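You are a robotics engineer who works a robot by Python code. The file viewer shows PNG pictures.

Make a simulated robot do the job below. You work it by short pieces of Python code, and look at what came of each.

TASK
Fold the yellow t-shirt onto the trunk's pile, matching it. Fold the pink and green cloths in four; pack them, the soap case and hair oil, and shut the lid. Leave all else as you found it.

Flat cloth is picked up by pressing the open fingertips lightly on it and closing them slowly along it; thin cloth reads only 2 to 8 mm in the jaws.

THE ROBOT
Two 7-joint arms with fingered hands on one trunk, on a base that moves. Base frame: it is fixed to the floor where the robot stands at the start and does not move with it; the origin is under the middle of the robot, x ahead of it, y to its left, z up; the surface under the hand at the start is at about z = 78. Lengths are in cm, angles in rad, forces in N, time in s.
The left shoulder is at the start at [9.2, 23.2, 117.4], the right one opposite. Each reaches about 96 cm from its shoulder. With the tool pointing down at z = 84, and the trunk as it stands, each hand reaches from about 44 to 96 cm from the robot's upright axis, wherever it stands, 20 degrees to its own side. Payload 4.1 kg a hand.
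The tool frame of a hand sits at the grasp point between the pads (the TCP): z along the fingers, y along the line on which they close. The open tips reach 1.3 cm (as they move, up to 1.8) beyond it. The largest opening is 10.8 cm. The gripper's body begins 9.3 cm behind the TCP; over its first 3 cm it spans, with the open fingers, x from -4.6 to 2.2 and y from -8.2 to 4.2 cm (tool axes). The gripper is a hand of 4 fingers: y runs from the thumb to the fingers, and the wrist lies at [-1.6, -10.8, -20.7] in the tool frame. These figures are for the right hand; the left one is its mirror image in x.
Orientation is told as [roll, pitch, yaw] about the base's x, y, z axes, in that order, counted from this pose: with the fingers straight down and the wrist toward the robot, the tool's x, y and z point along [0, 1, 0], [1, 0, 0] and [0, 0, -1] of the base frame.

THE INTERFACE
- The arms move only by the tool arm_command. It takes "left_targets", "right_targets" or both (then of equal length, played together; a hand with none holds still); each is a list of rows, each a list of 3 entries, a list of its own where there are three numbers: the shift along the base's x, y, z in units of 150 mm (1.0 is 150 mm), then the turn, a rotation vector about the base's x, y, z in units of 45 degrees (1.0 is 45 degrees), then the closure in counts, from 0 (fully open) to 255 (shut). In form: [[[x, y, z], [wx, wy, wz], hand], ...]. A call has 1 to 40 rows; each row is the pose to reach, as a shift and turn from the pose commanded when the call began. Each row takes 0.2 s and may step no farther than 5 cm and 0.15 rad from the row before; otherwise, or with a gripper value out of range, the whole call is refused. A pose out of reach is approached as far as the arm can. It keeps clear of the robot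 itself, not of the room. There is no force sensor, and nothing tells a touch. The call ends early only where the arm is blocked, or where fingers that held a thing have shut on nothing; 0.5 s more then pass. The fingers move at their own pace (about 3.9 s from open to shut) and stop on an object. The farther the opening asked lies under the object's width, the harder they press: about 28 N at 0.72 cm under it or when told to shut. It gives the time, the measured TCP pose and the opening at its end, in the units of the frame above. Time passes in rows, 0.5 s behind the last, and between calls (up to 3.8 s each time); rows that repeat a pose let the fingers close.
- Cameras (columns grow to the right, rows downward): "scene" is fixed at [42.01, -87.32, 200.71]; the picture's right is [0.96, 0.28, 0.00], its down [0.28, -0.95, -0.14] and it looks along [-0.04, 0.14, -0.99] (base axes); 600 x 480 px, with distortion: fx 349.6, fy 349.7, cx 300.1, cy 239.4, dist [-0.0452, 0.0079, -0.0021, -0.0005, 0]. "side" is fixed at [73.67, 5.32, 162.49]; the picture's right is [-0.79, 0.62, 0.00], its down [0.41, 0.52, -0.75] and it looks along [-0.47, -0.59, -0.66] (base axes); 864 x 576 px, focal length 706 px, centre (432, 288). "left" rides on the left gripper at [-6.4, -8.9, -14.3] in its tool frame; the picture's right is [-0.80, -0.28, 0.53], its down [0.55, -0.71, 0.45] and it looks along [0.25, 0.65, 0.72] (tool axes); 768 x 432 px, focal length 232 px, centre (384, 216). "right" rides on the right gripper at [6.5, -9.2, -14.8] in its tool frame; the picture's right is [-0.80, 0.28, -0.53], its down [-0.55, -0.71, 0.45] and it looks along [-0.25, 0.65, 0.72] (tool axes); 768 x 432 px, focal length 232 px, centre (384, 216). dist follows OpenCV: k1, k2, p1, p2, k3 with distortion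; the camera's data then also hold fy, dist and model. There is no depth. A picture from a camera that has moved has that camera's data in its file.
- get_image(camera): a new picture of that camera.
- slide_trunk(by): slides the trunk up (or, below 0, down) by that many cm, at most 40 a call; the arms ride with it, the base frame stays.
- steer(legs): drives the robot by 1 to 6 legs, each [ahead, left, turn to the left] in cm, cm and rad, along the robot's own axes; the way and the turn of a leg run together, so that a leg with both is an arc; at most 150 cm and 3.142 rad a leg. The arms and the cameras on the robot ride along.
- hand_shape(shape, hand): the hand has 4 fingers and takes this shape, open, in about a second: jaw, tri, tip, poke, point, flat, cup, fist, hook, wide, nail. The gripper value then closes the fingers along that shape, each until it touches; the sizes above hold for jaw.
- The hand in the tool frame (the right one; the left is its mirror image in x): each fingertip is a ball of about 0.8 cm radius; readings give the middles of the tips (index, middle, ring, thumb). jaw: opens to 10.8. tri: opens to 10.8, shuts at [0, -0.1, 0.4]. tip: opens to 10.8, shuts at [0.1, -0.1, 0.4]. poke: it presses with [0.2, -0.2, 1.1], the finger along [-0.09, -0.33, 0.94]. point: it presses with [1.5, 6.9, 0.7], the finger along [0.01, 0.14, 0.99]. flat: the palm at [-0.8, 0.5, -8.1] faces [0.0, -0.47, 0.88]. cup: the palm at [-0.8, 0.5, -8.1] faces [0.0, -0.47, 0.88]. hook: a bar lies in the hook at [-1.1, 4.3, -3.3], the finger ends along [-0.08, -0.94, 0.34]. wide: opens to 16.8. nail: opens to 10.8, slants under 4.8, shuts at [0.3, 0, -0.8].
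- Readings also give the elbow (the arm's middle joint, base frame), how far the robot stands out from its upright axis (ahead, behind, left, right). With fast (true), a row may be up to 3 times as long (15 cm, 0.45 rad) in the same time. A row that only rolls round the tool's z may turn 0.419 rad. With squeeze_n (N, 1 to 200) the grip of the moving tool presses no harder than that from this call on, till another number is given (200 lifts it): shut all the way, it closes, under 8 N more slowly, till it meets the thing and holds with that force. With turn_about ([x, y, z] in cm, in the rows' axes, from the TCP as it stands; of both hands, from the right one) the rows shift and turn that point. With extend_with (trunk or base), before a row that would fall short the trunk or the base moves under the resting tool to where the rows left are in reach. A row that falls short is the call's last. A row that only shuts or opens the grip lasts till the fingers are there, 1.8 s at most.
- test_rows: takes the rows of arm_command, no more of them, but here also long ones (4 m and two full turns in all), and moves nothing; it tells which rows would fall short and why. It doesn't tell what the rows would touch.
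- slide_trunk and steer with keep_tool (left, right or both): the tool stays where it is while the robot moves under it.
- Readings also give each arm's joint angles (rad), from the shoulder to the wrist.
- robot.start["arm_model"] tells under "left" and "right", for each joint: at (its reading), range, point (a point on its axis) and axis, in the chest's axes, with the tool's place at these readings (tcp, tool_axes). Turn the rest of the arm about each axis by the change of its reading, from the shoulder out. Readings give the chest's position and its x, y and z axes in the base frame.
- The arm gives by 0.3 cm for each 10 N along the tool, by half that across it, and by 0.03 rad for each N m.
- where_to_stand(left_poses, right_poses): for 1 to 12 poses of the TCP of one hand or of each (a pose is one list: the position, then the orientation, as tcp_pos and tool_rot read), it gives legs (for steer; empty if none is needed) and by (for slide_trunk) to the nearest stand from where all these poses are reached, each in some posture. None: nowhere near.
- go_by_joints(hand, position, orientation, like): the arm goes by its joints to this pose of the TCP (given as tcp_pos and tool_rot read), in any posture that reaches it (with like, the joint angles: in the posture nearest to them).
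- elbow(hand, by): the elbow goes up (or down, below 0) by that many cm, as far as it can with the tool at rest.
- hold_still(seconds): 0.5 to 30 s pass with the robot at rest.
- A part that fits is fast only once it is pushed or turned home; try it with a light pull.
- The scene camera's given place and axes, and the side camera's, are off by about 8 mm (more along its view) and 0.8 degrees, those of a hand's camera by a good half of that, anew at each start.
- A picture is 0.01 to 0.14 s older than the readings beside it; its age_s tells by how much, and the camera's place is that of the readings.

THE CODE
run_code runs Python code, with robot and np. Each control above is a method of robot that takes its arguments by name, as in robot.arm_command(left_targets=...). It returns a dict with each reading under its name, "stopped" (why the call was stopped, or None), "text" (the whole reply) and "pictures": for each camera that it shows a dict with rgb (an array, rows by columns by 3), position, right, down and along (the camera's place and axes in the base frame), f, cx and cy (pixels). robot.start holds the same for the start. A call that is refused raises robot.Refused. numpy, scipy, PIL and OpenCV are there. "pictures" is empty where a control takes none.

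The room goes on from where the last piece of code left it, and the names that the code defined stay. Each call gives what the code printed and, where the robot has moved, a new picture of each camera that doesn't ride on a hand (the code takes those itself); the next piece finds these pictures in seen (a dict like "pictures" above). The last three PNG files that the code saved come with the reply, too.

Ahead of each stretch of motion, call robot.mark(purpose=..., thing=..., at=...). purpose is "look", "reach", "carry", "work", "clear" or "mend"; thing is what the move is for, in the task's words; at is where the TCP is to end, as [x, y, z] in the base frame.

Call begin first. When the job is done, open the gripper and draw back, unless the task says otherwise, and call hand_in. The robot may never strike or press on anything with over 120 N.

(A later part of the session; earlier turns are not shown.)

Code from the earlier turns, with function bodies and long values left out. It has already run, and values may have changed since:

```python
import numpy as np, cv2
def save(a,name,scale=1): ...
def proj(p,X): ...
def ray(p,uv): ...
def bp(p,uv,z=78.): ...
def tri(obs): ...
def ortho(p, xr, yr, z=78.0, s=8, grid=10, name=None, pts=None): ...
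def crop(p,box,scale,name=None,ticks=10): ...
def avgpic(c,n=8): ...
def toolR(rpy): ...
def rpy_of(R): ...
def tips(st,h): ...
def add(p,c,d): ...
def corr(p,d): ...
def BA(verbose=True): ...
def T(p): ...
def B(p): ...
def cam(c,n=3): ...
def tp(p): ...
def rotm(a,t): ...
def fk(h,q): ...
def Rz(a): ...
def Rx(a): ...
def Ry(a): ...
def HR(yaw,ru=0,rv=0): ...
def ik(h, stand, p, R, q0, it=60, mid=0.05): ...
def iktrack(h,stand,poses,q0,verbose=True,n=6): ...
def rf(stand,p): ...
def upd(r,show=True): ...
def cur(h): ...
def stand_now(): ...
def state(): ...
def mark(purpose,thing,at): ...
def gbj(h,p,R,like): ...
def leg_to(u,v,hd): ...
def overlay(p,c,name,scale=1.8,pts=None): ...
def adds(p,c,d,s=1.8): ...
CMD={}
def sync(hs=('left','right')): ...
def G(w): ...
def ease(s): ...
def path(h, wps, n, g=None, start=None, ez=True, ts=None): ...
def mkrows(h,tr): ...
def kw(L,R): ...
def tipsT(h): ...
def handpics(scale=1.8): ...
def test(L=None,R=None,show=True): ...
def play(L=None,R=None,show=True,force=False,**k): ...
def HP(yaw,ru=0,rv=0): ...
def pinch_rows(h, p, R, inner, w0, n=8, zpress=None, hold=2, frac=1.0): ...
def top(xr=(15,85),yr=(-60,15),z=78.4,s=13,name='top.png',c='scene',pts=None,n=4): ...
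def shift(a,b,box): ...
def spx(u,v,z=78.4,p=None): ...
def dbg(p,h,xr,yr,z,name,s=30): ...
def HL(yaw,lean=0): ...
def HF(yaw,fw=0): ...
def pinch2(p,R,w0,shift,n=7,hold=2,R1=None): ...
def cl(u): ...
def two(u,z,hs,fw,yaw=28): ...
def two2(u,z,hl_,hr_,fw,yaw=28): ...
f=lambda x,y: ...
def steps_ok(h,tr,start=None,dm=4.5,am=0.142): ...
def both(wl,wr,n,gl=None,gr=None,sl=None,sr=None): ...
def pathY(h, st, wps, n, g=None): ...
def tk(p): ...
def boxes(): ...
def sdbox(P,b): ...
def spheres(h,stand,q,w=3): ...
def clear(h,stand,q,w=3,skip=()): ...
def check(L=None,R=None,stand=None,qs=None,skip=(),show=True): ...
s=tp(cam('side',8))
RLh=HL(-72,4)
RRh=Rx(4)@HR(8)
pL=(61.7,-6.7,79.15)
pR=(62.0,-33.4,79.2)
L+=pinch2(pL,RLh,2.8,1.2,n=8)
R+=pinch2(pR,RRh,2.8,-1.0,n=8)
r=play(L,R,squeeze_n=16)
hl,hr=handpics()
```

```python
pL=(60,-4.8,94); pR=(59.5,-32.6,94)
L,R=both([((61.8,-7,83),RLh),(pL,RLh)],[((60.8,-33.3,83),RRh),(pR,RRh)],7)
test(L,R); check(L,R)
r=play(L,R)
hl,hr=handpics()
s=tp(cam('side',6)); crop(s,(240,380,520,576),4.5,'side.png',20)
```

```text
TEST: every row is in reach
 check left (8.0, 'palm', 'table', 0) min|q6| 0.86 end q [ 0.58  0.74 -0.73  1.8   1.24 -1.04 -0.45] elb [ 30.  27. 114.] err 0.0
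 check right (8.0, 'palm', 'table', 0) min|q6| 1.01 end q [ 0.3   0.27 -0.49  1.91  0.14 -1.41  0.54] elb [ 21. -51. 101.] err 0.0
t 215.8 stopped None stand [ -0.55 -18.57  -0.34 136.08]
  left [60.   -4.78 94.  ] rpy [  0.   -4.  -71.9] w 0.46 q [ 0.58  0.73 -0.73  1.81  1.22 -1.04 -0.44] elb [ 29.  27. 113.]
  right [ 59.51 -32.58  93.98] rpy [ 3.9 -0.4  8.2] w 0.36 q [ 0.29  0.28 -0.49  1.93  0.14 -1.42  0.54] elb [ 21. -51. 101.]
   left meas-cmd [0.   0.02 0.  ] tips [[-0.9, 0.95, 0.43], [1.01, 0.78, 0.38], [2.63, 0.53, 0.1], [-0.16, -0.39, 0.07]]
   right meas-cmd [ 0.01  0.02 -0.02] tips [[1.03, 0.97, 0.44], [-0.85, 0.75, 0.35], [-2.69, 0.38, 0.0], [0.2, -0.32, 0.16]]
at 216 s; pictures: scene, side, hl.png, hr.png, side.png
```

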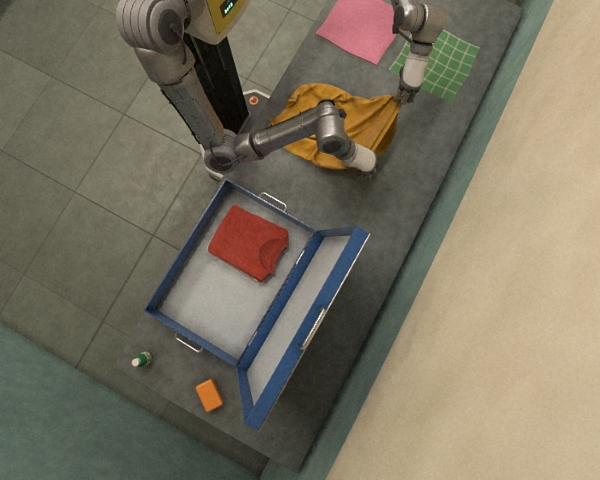

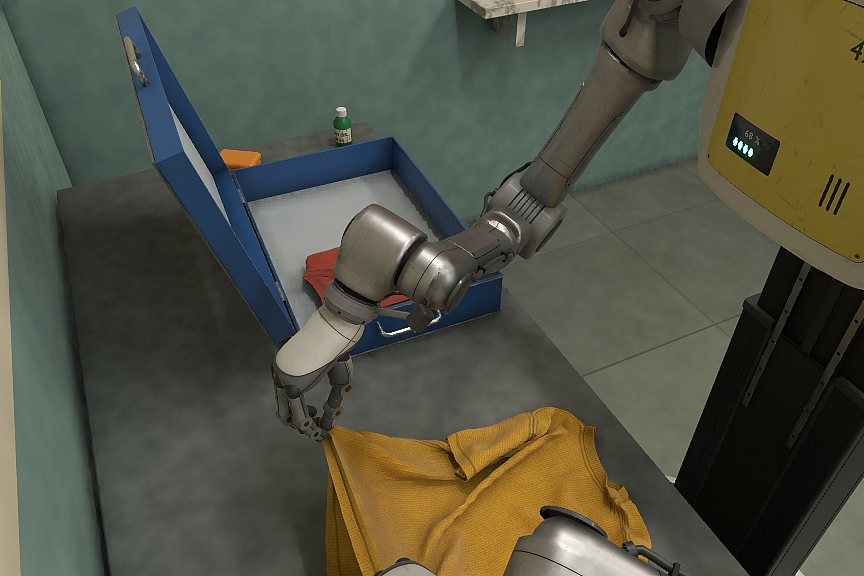

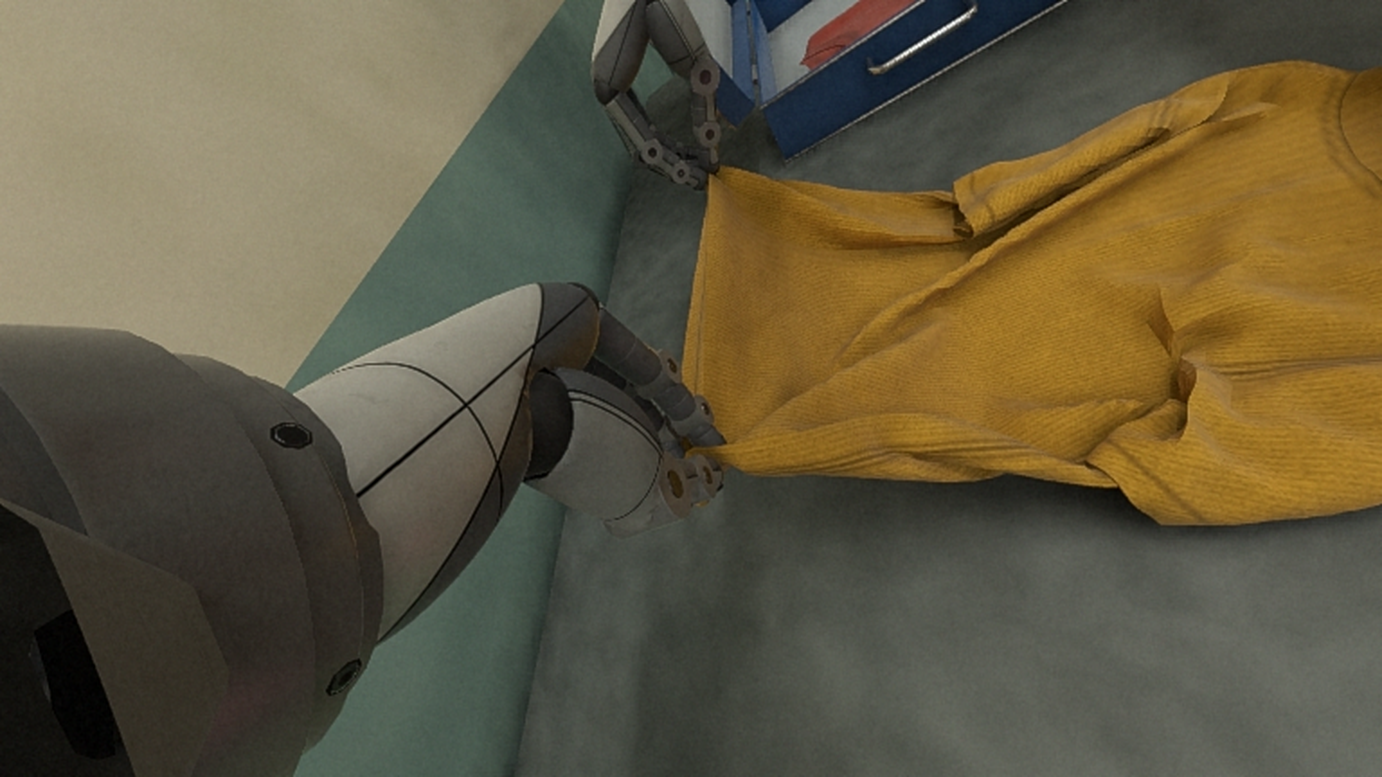

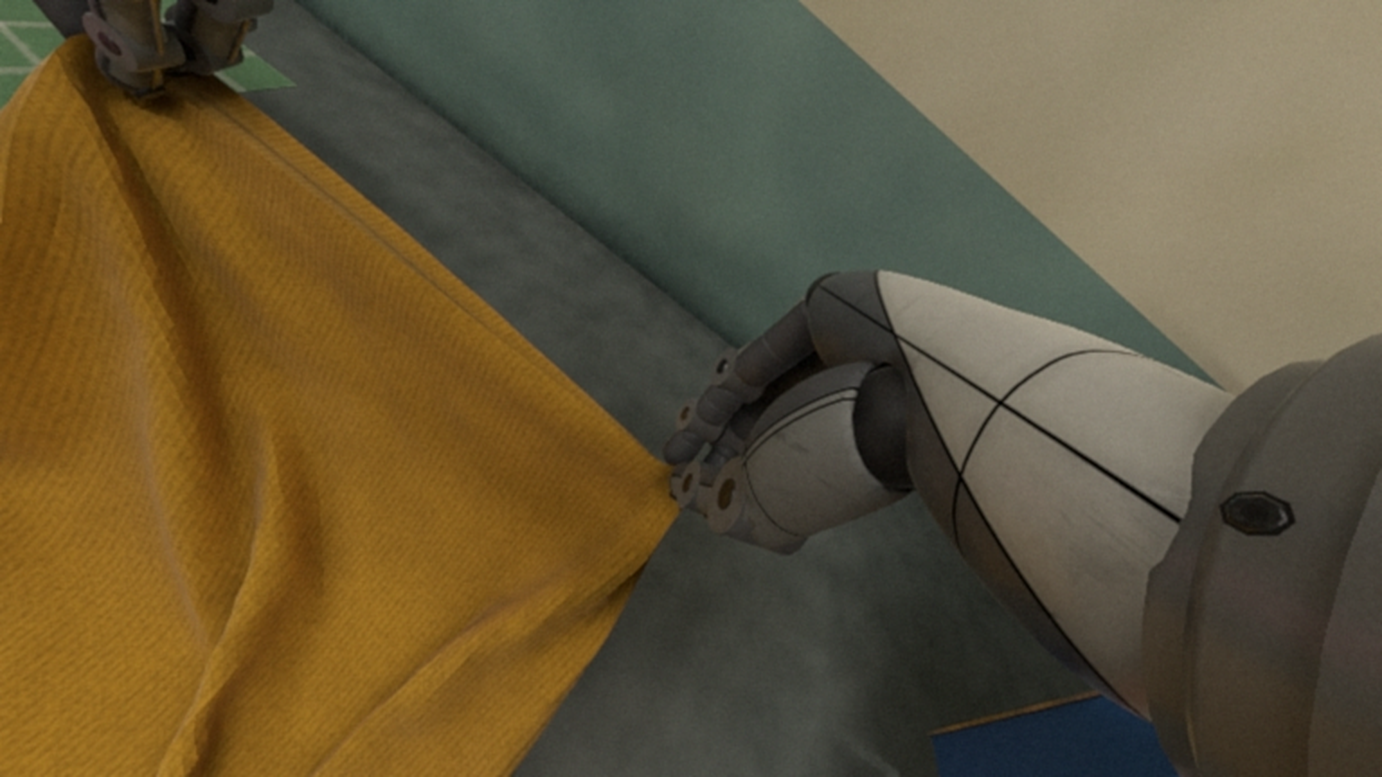

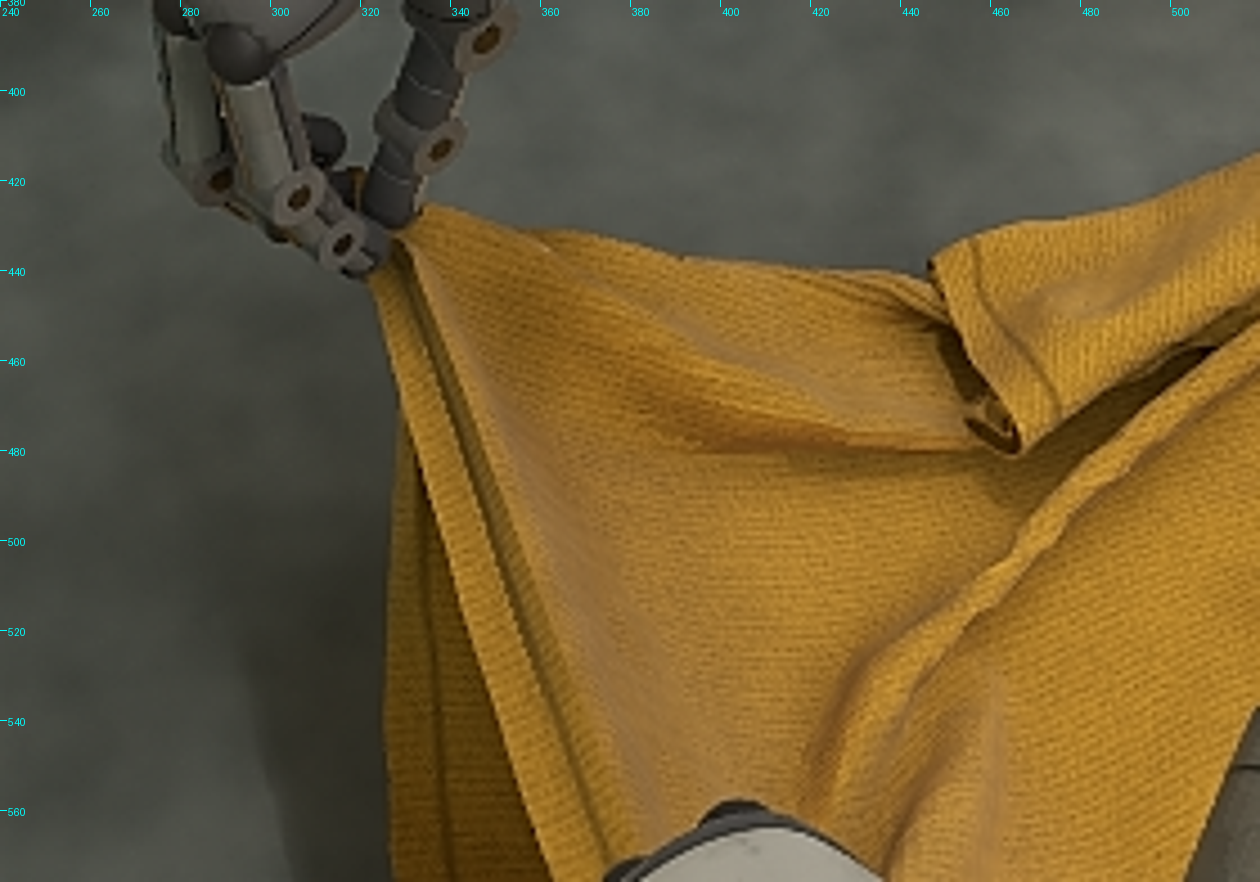

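```python
RLh2=HL(-74,12)
pL=np.array((65,1.2,79.8)); pR=np.array((64.5,-26.4,80.2))
L,R=both([((63,-4.4,86.5),RLh),((64.4,-1,82.2),RLh2),(pL,RLh2)],[((62.5,-32.2,86.5),RRh),((63.8,-28.6,82.2),RRh),(pR,RRh)],9)
test(L,R); check(L,R)
r=play(L,R)
hl,hr=handpics()
s=tp(cam('side',6)); crop(s,(240,380,520,576),4.5,'side.png',20)
```

```text
TEST: every row is in reach
 check left (7.2, 'palm', 'table', 8) min|q6| 0.91 end q [ 0.59  0.57 -0.65  1.12  1.64 -0.95 -1.24] elb [ 31.  22. 111.] err 0.0
 check right (7.9, 'palm', 'table', 8) min|q6| 0.98 end q [ 0.37  0.12 -0.58  1.35  0.01 -0.98  0.6 ] elb [ 23. -45. 101.] err 0.0
t 218.1 stopped None stand [ -0.55 -18.57  -0.34 136.07]
  left [64.95  1.14 79.76] rpy [  0.  -12.2 -73.7] w 0.42 q [ 0.58  0.57 -0.65  1.15  1.62 -0.94 -1.22] elb [ 31.  22. 110.]
  right [ 64.46 -26.39  80.17] rpy [ 3.8 -0.4  8.2] w 0.34 q [ 0.4   0.23 -0.71  1.4   0.06 -0.98  0.74] elb [ 24. -48. 102.]
   left meas-cmd [-0.05 -0.06 -0.04] tips [[-0.94, 1.06, 0.44], [1.01, 0.78, 0.38], [2.63, 0.53, 0.1], [-0.16, -0.39, 0.07]]
   right meas-cmd [-0.04  0.01 -0.03] tips [[0.96, 0.91, 0.42], [-0.85, 0.75, 0.35], [-2.69, 0.38, 0.0], [0.2, -0.32, 0.16]]
at 218 s; pictures: scene, side, hl.png, hr.png, side.png
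```

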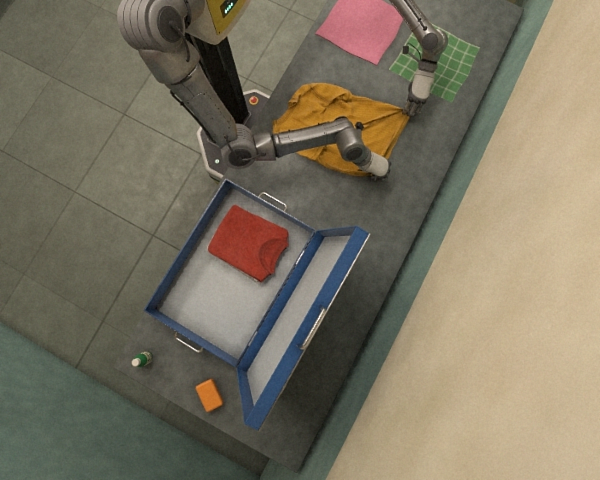

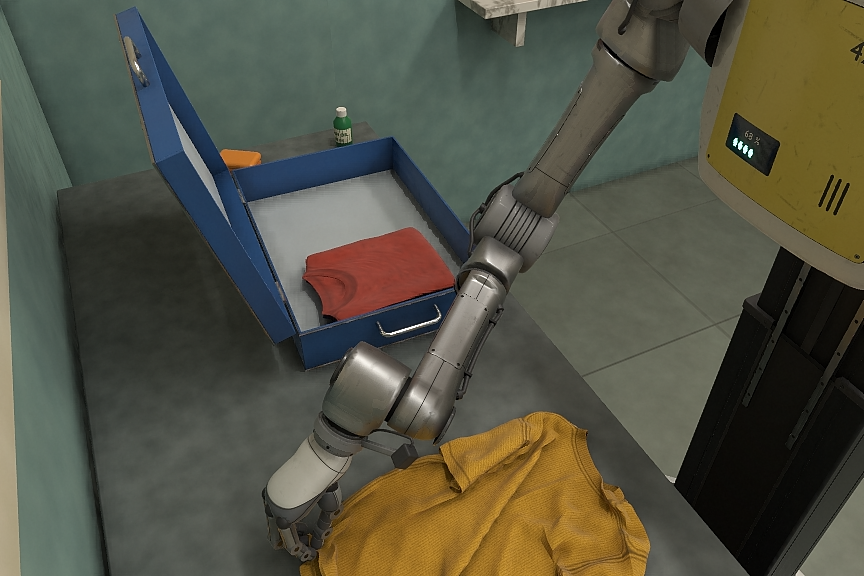

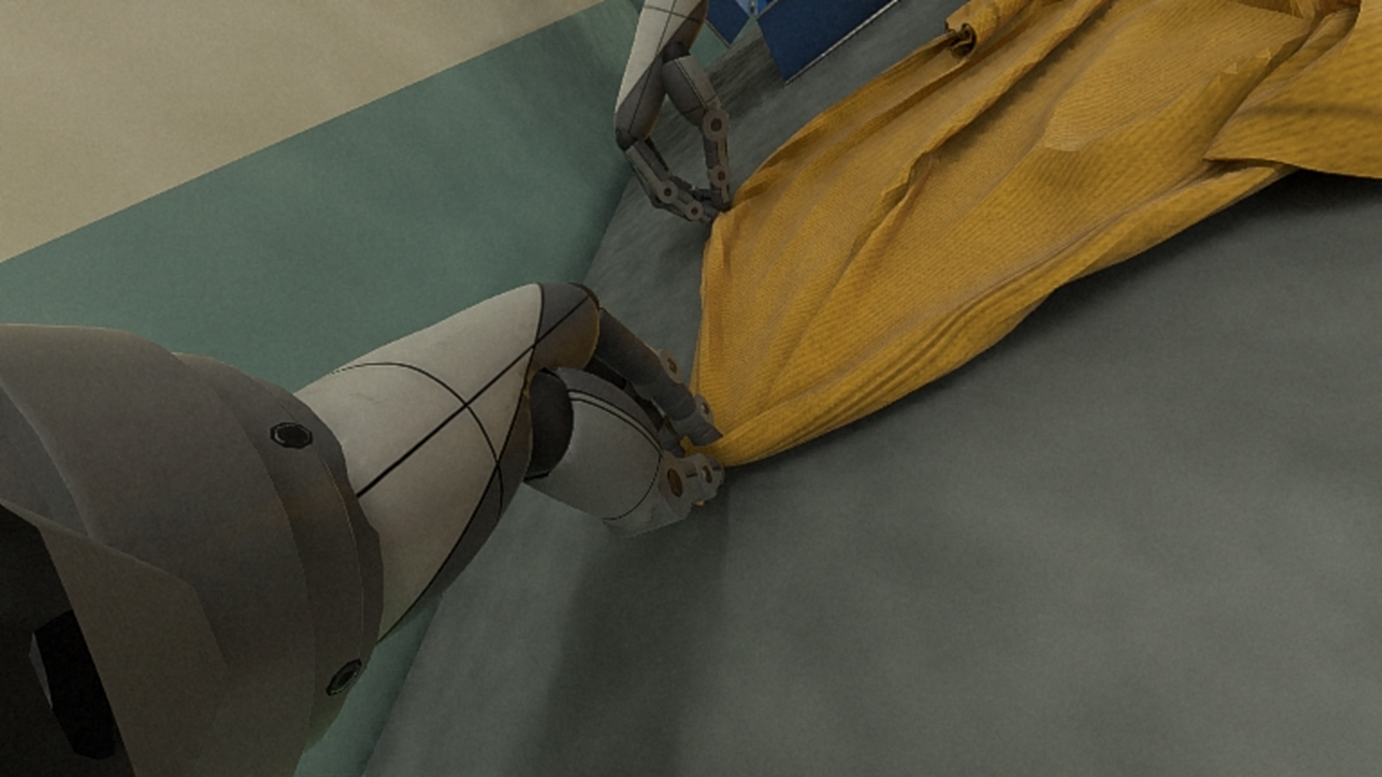

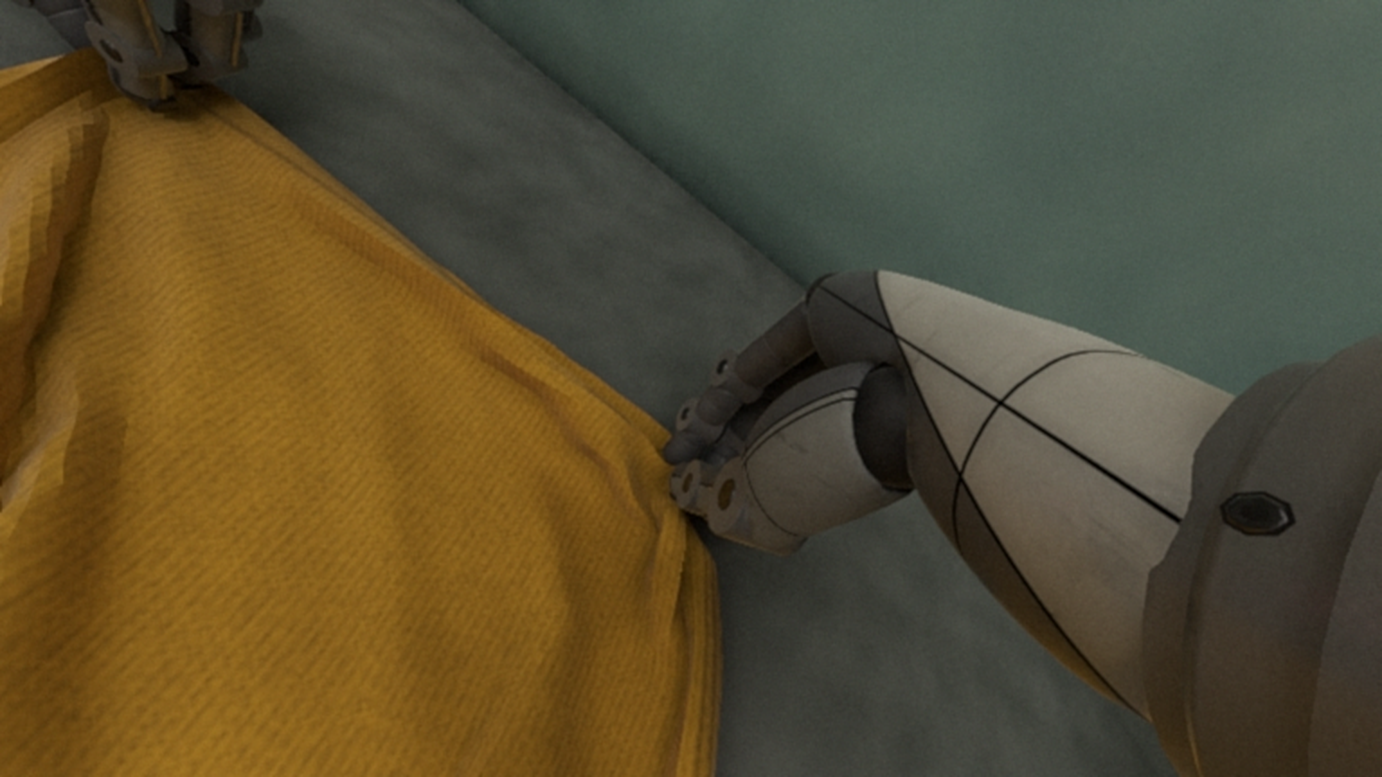

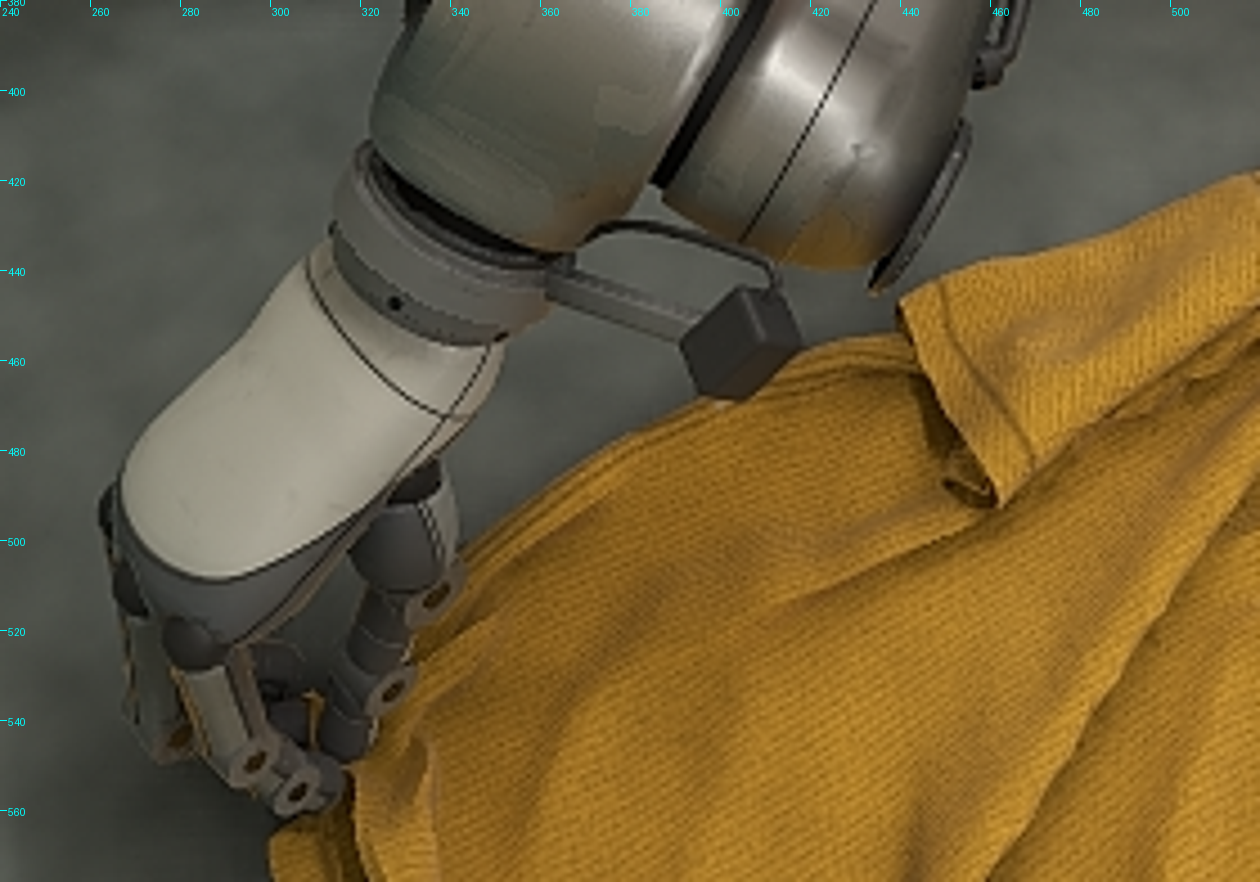

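```python
p0,R0_=CMD['right']
R=[(p0,R0_,G(1.3)),(p0+[.2,0,.3],R0_,G(2.4))]
_,R2=both(None,[(p0+[.8,-.5,3],Rx(3)@HR(18)),((63,-30,85),HL(62,3))],8,gr=G(2.8),sr=R[-1][:2])
R+=R2; test(None,R); check(None,R); r=play(None,R)
hl,hr=handpics()
ortho(hr,(48,72),(-38,-10),78.8,34,2,'c1.png',pts=list(tipsT('right')))
s=tp(cam('side',6)); crop(s,(260,440,460,576),6,'side.png',20)
```

```text
TEST: every row is in reach
 check right (7.9, 'palm', 'table', 0) min|q6| 0.78 end q [ 0.64  0.62 -0.96  1.54  1.07 -0.78 -0.29] elb [ 31. -60. 112.] err 0.0
t 221.5 stopped None stand [ -0.55 -18.57  -0.34 136.07]
  left [64.99  1.1  79.8 ] rpy [  0.1 -12.1 -73.7] w 0.13 q [ 0.58  0.57 -0.65  1.16  1.61 -0.94 -1.21] elb [ 30.  22. 110.]
  right [ 63.05 -30.    84.99] rpy [ 0.3 -3.  62. ] w 2.79 q [ 0.62  0.63 -0.93  1.57  1.07 -0.79 -0.3 ] elb [ 31. -60. 112.]
   right meas-cmd [ 0.05 -0.   -0.01] tips [[0.79, 2.25, 0.35], [-0.91, 2.12, 0.33], [-2.83, 2.19, 0.08], [-0.08, -2.29, 0.24]]
at 221 s; pictures: scene, side, hr.png, c1.png, side.png
```

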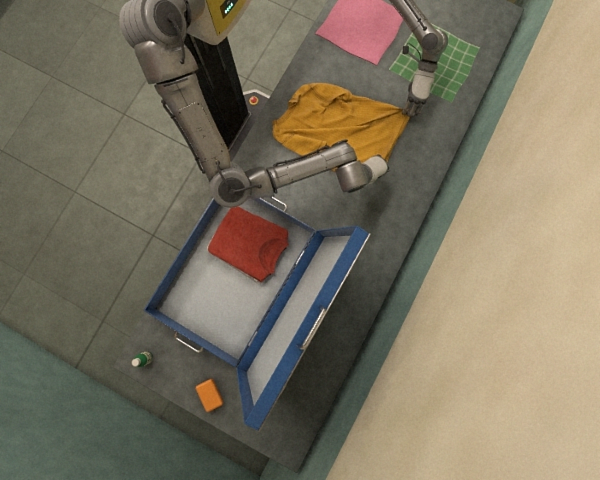

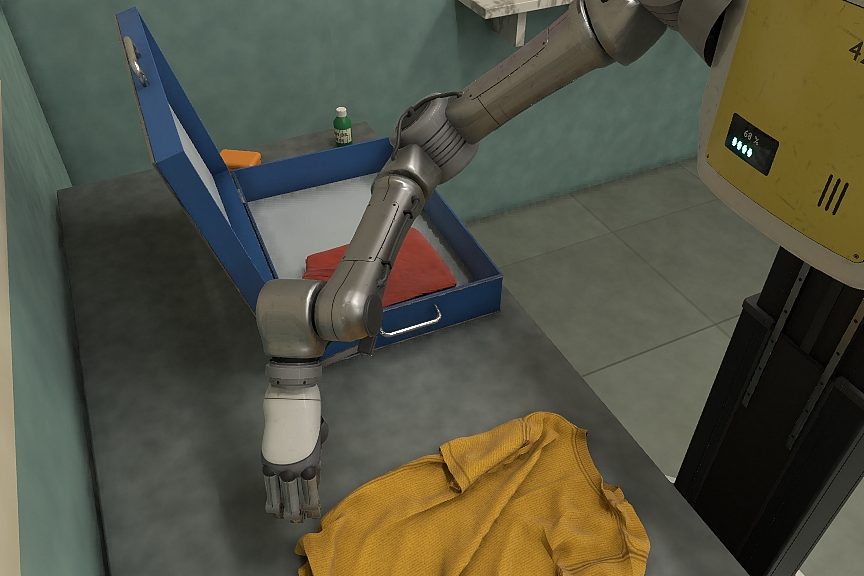

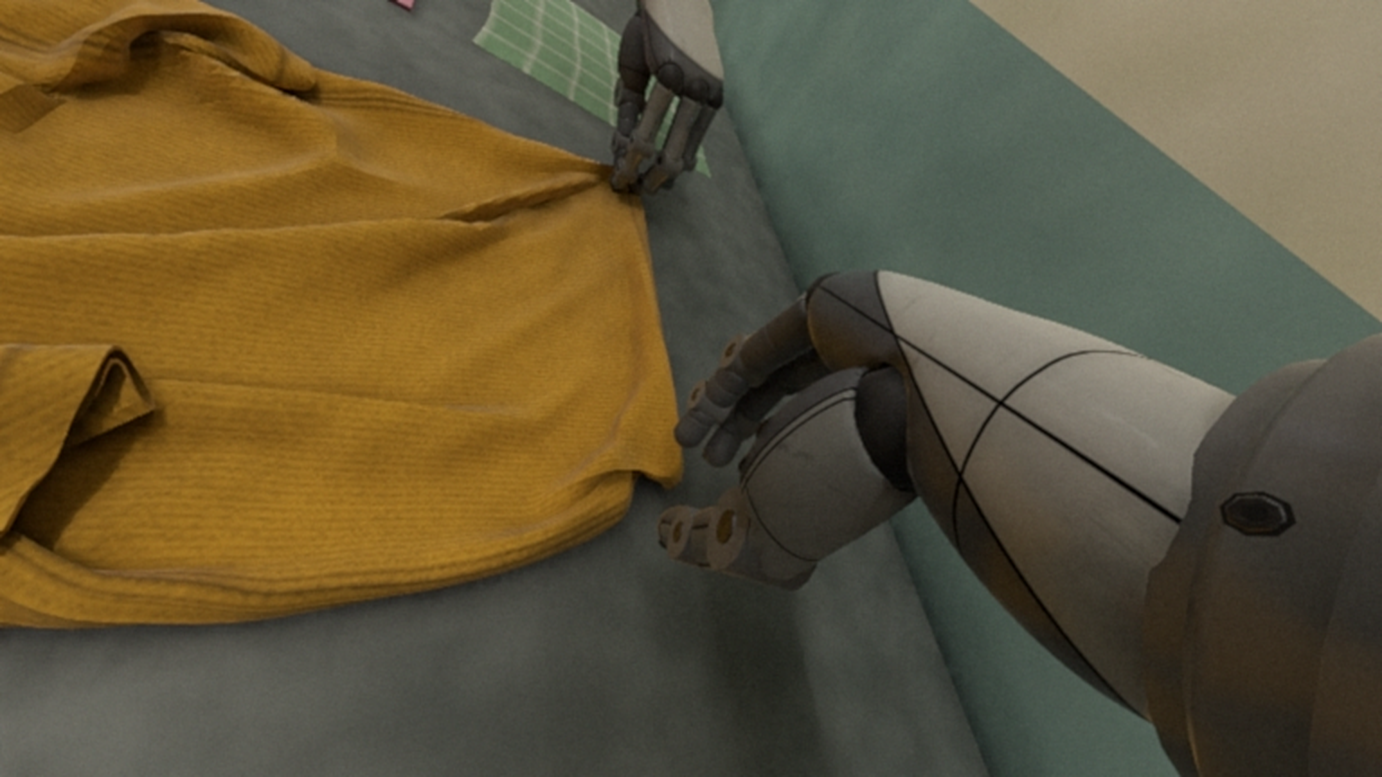

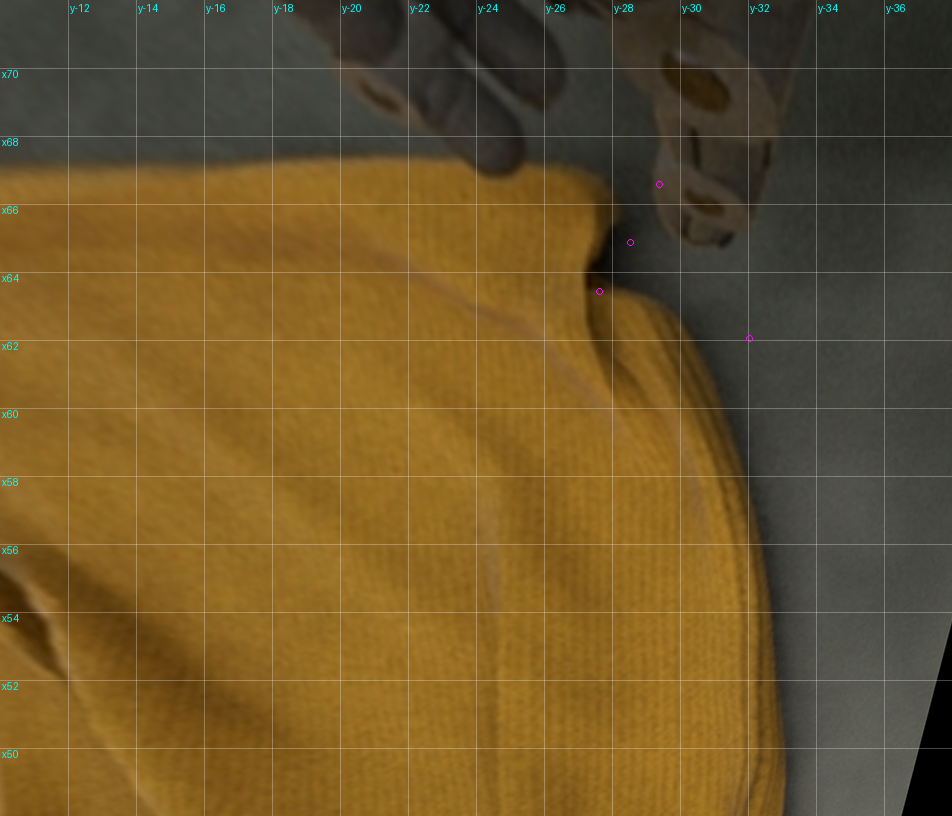

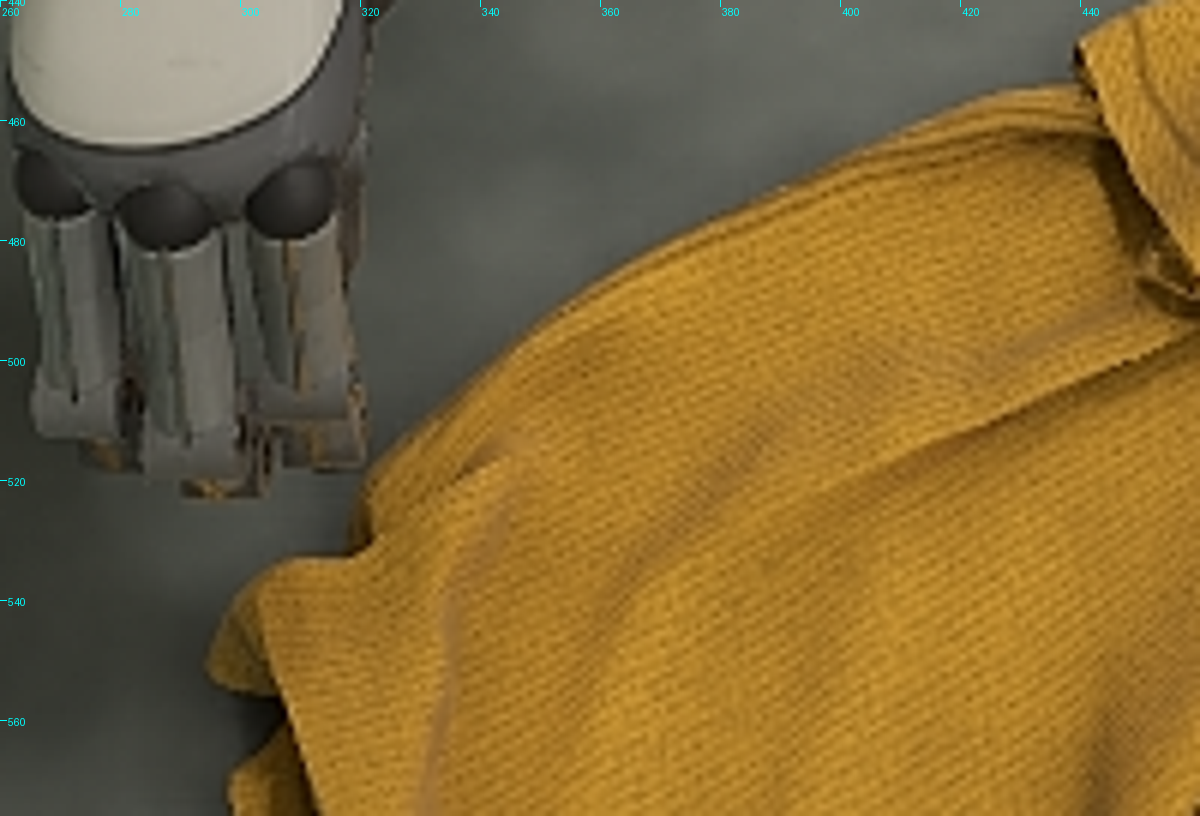

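```python
RRh=HL(78,3)
pR=(60.6,-29.9,79.1)
_,R=both(None,[((60.8,-30.0,81.5),RRh),(pR,RRh)],5,gr=G(1.9))
R+=pinch2(pR,RRh,1.9,0.8,n=6)
test(None,R); check(None,R); r=play(None,R)
hl,hr=handpics()
```

```text
TEST: every row is in reach
 check right (6.8, 'palm', 'table', 4) min|q6| 0.79 end q [ 0.67  0.55 -1.01  1.35  1.39 -0.79 -0.8 ] elb [ 33. -58. 112.] err 0.0
t 225.1 stopped None stand [ -0.55 -18.57  -0.34 136.13]
  left [64.97  1.09 79.81] rpy [  0.1 -12.1 -73.7] w 0.11 q [ 0.58  0.57 -0.65  1.15  1.61 -0.94 -1.22] elb [ 31.  22. 110.]
  right [ 60.8  -29.07  79.25] rpy [ 0.3 -3.1 78. ] w 0.71 q [ 0.67  0.57 -1.    1.38  1.38 -0.79 -0.79] elb [ 32. -58. 112.]
   right meas-cmd [0.04 0.05 0.15] tips [[0.73, 1.07, 0.37], [-1.03, 0.82, 0.25], [-2.77, 0.73, 0.0], [0.18, -0.38, 0.07]]
at 225 s; pictures: scene, side, hl.png, hr.png
```

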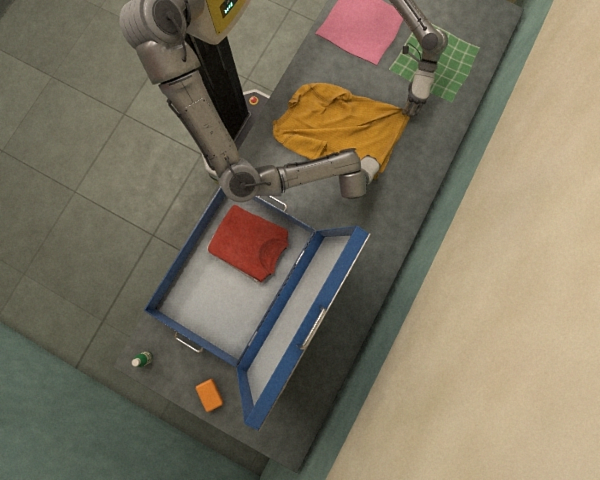

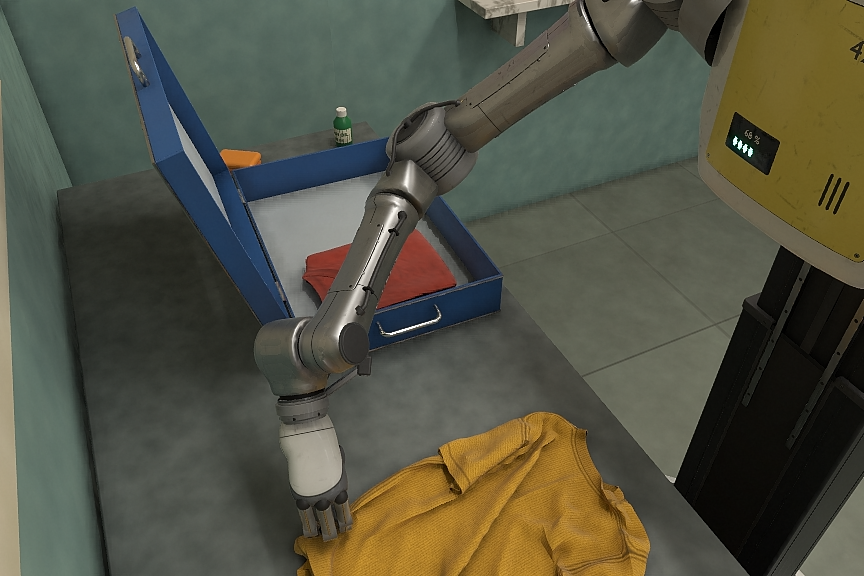

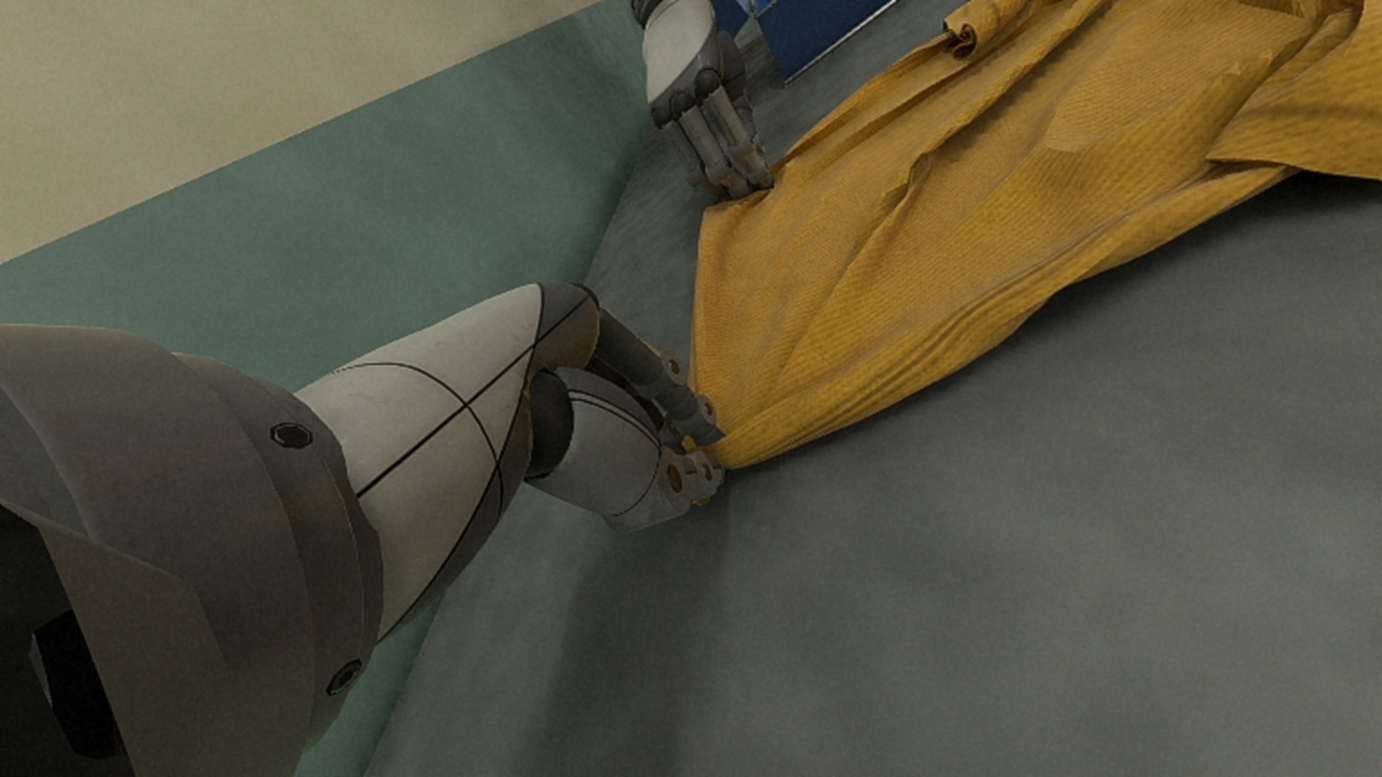

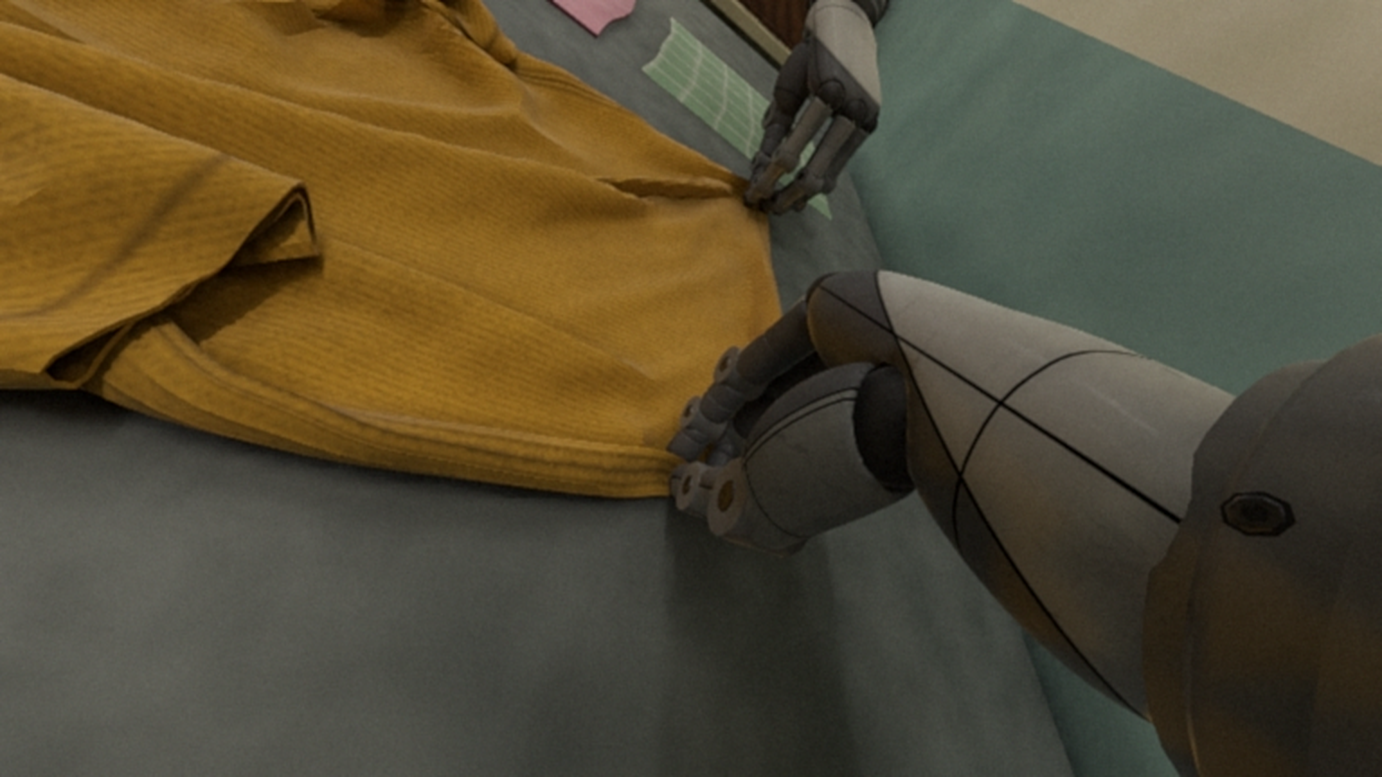

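```python
pL=(64.5,2.0,87); pR=(61.2,-32.4,87)
L,R=both([(pL,HL(-76,10))],[((60.9,-30,82),RRh),(pR,HL(76,4))],7)
test(L,R); check(L,R); r=play(L,R)
hl,hr=handpics()
```

```text
TEST: every row is in reach
 check left (7.7, 'palm', 'table', 0) min|q6| 0.96 end q [ 0.6   0.69 -0.66  1.37  1.59 -1.01 -1.04] elb [ 30.  26. 113.] err 0.0
 check right (6.4, 'wrist', 'lid', 6) min|q6| 0.79 end q [ 0.68  0.71 -0.95  1.57  1.39 -0.85 -0.66] elb [ 32. -63. 115.] err 0.0
t 227.0 stopped None stand [ -0.55 -18.57  -0.34 136.13]
  left [64.46  1.92 87.04] rpy [ -0.2 -10.4 -75.9] w 0.13 q [ 0.59  0.69 -0.65  1.4   1.57 -1.01 -1.02] elb [ 30.  26. 113.]
  right [ 61.25 -32.35  86.98] rpy [ 0.1 -4.3 76.2] w 0.48 q [ 0.67  0.73 -0.94  1.59  1.4  -0.85 -0.67] elb [ 32. -63. 115.]
   left meas-cmd [-0.04 -0.08  0.04] tips [[-0.97, 0.97, 0.52], [1.01, 0.76, 0.33], [2.73, 0.26, 0.1], [-0.2, -0.32, 0.1]]
   right meas-cmd [ 0.05  0.05 -0.02] tips [[0.9, 1.05, 0.41], [-1.04, 0.59, 0.07], [-2.78, 0.59, -0.04], [0.2, -0.33, 0.13]]
at 228 s; pictures: scene, side, hl.png, hr.png
```

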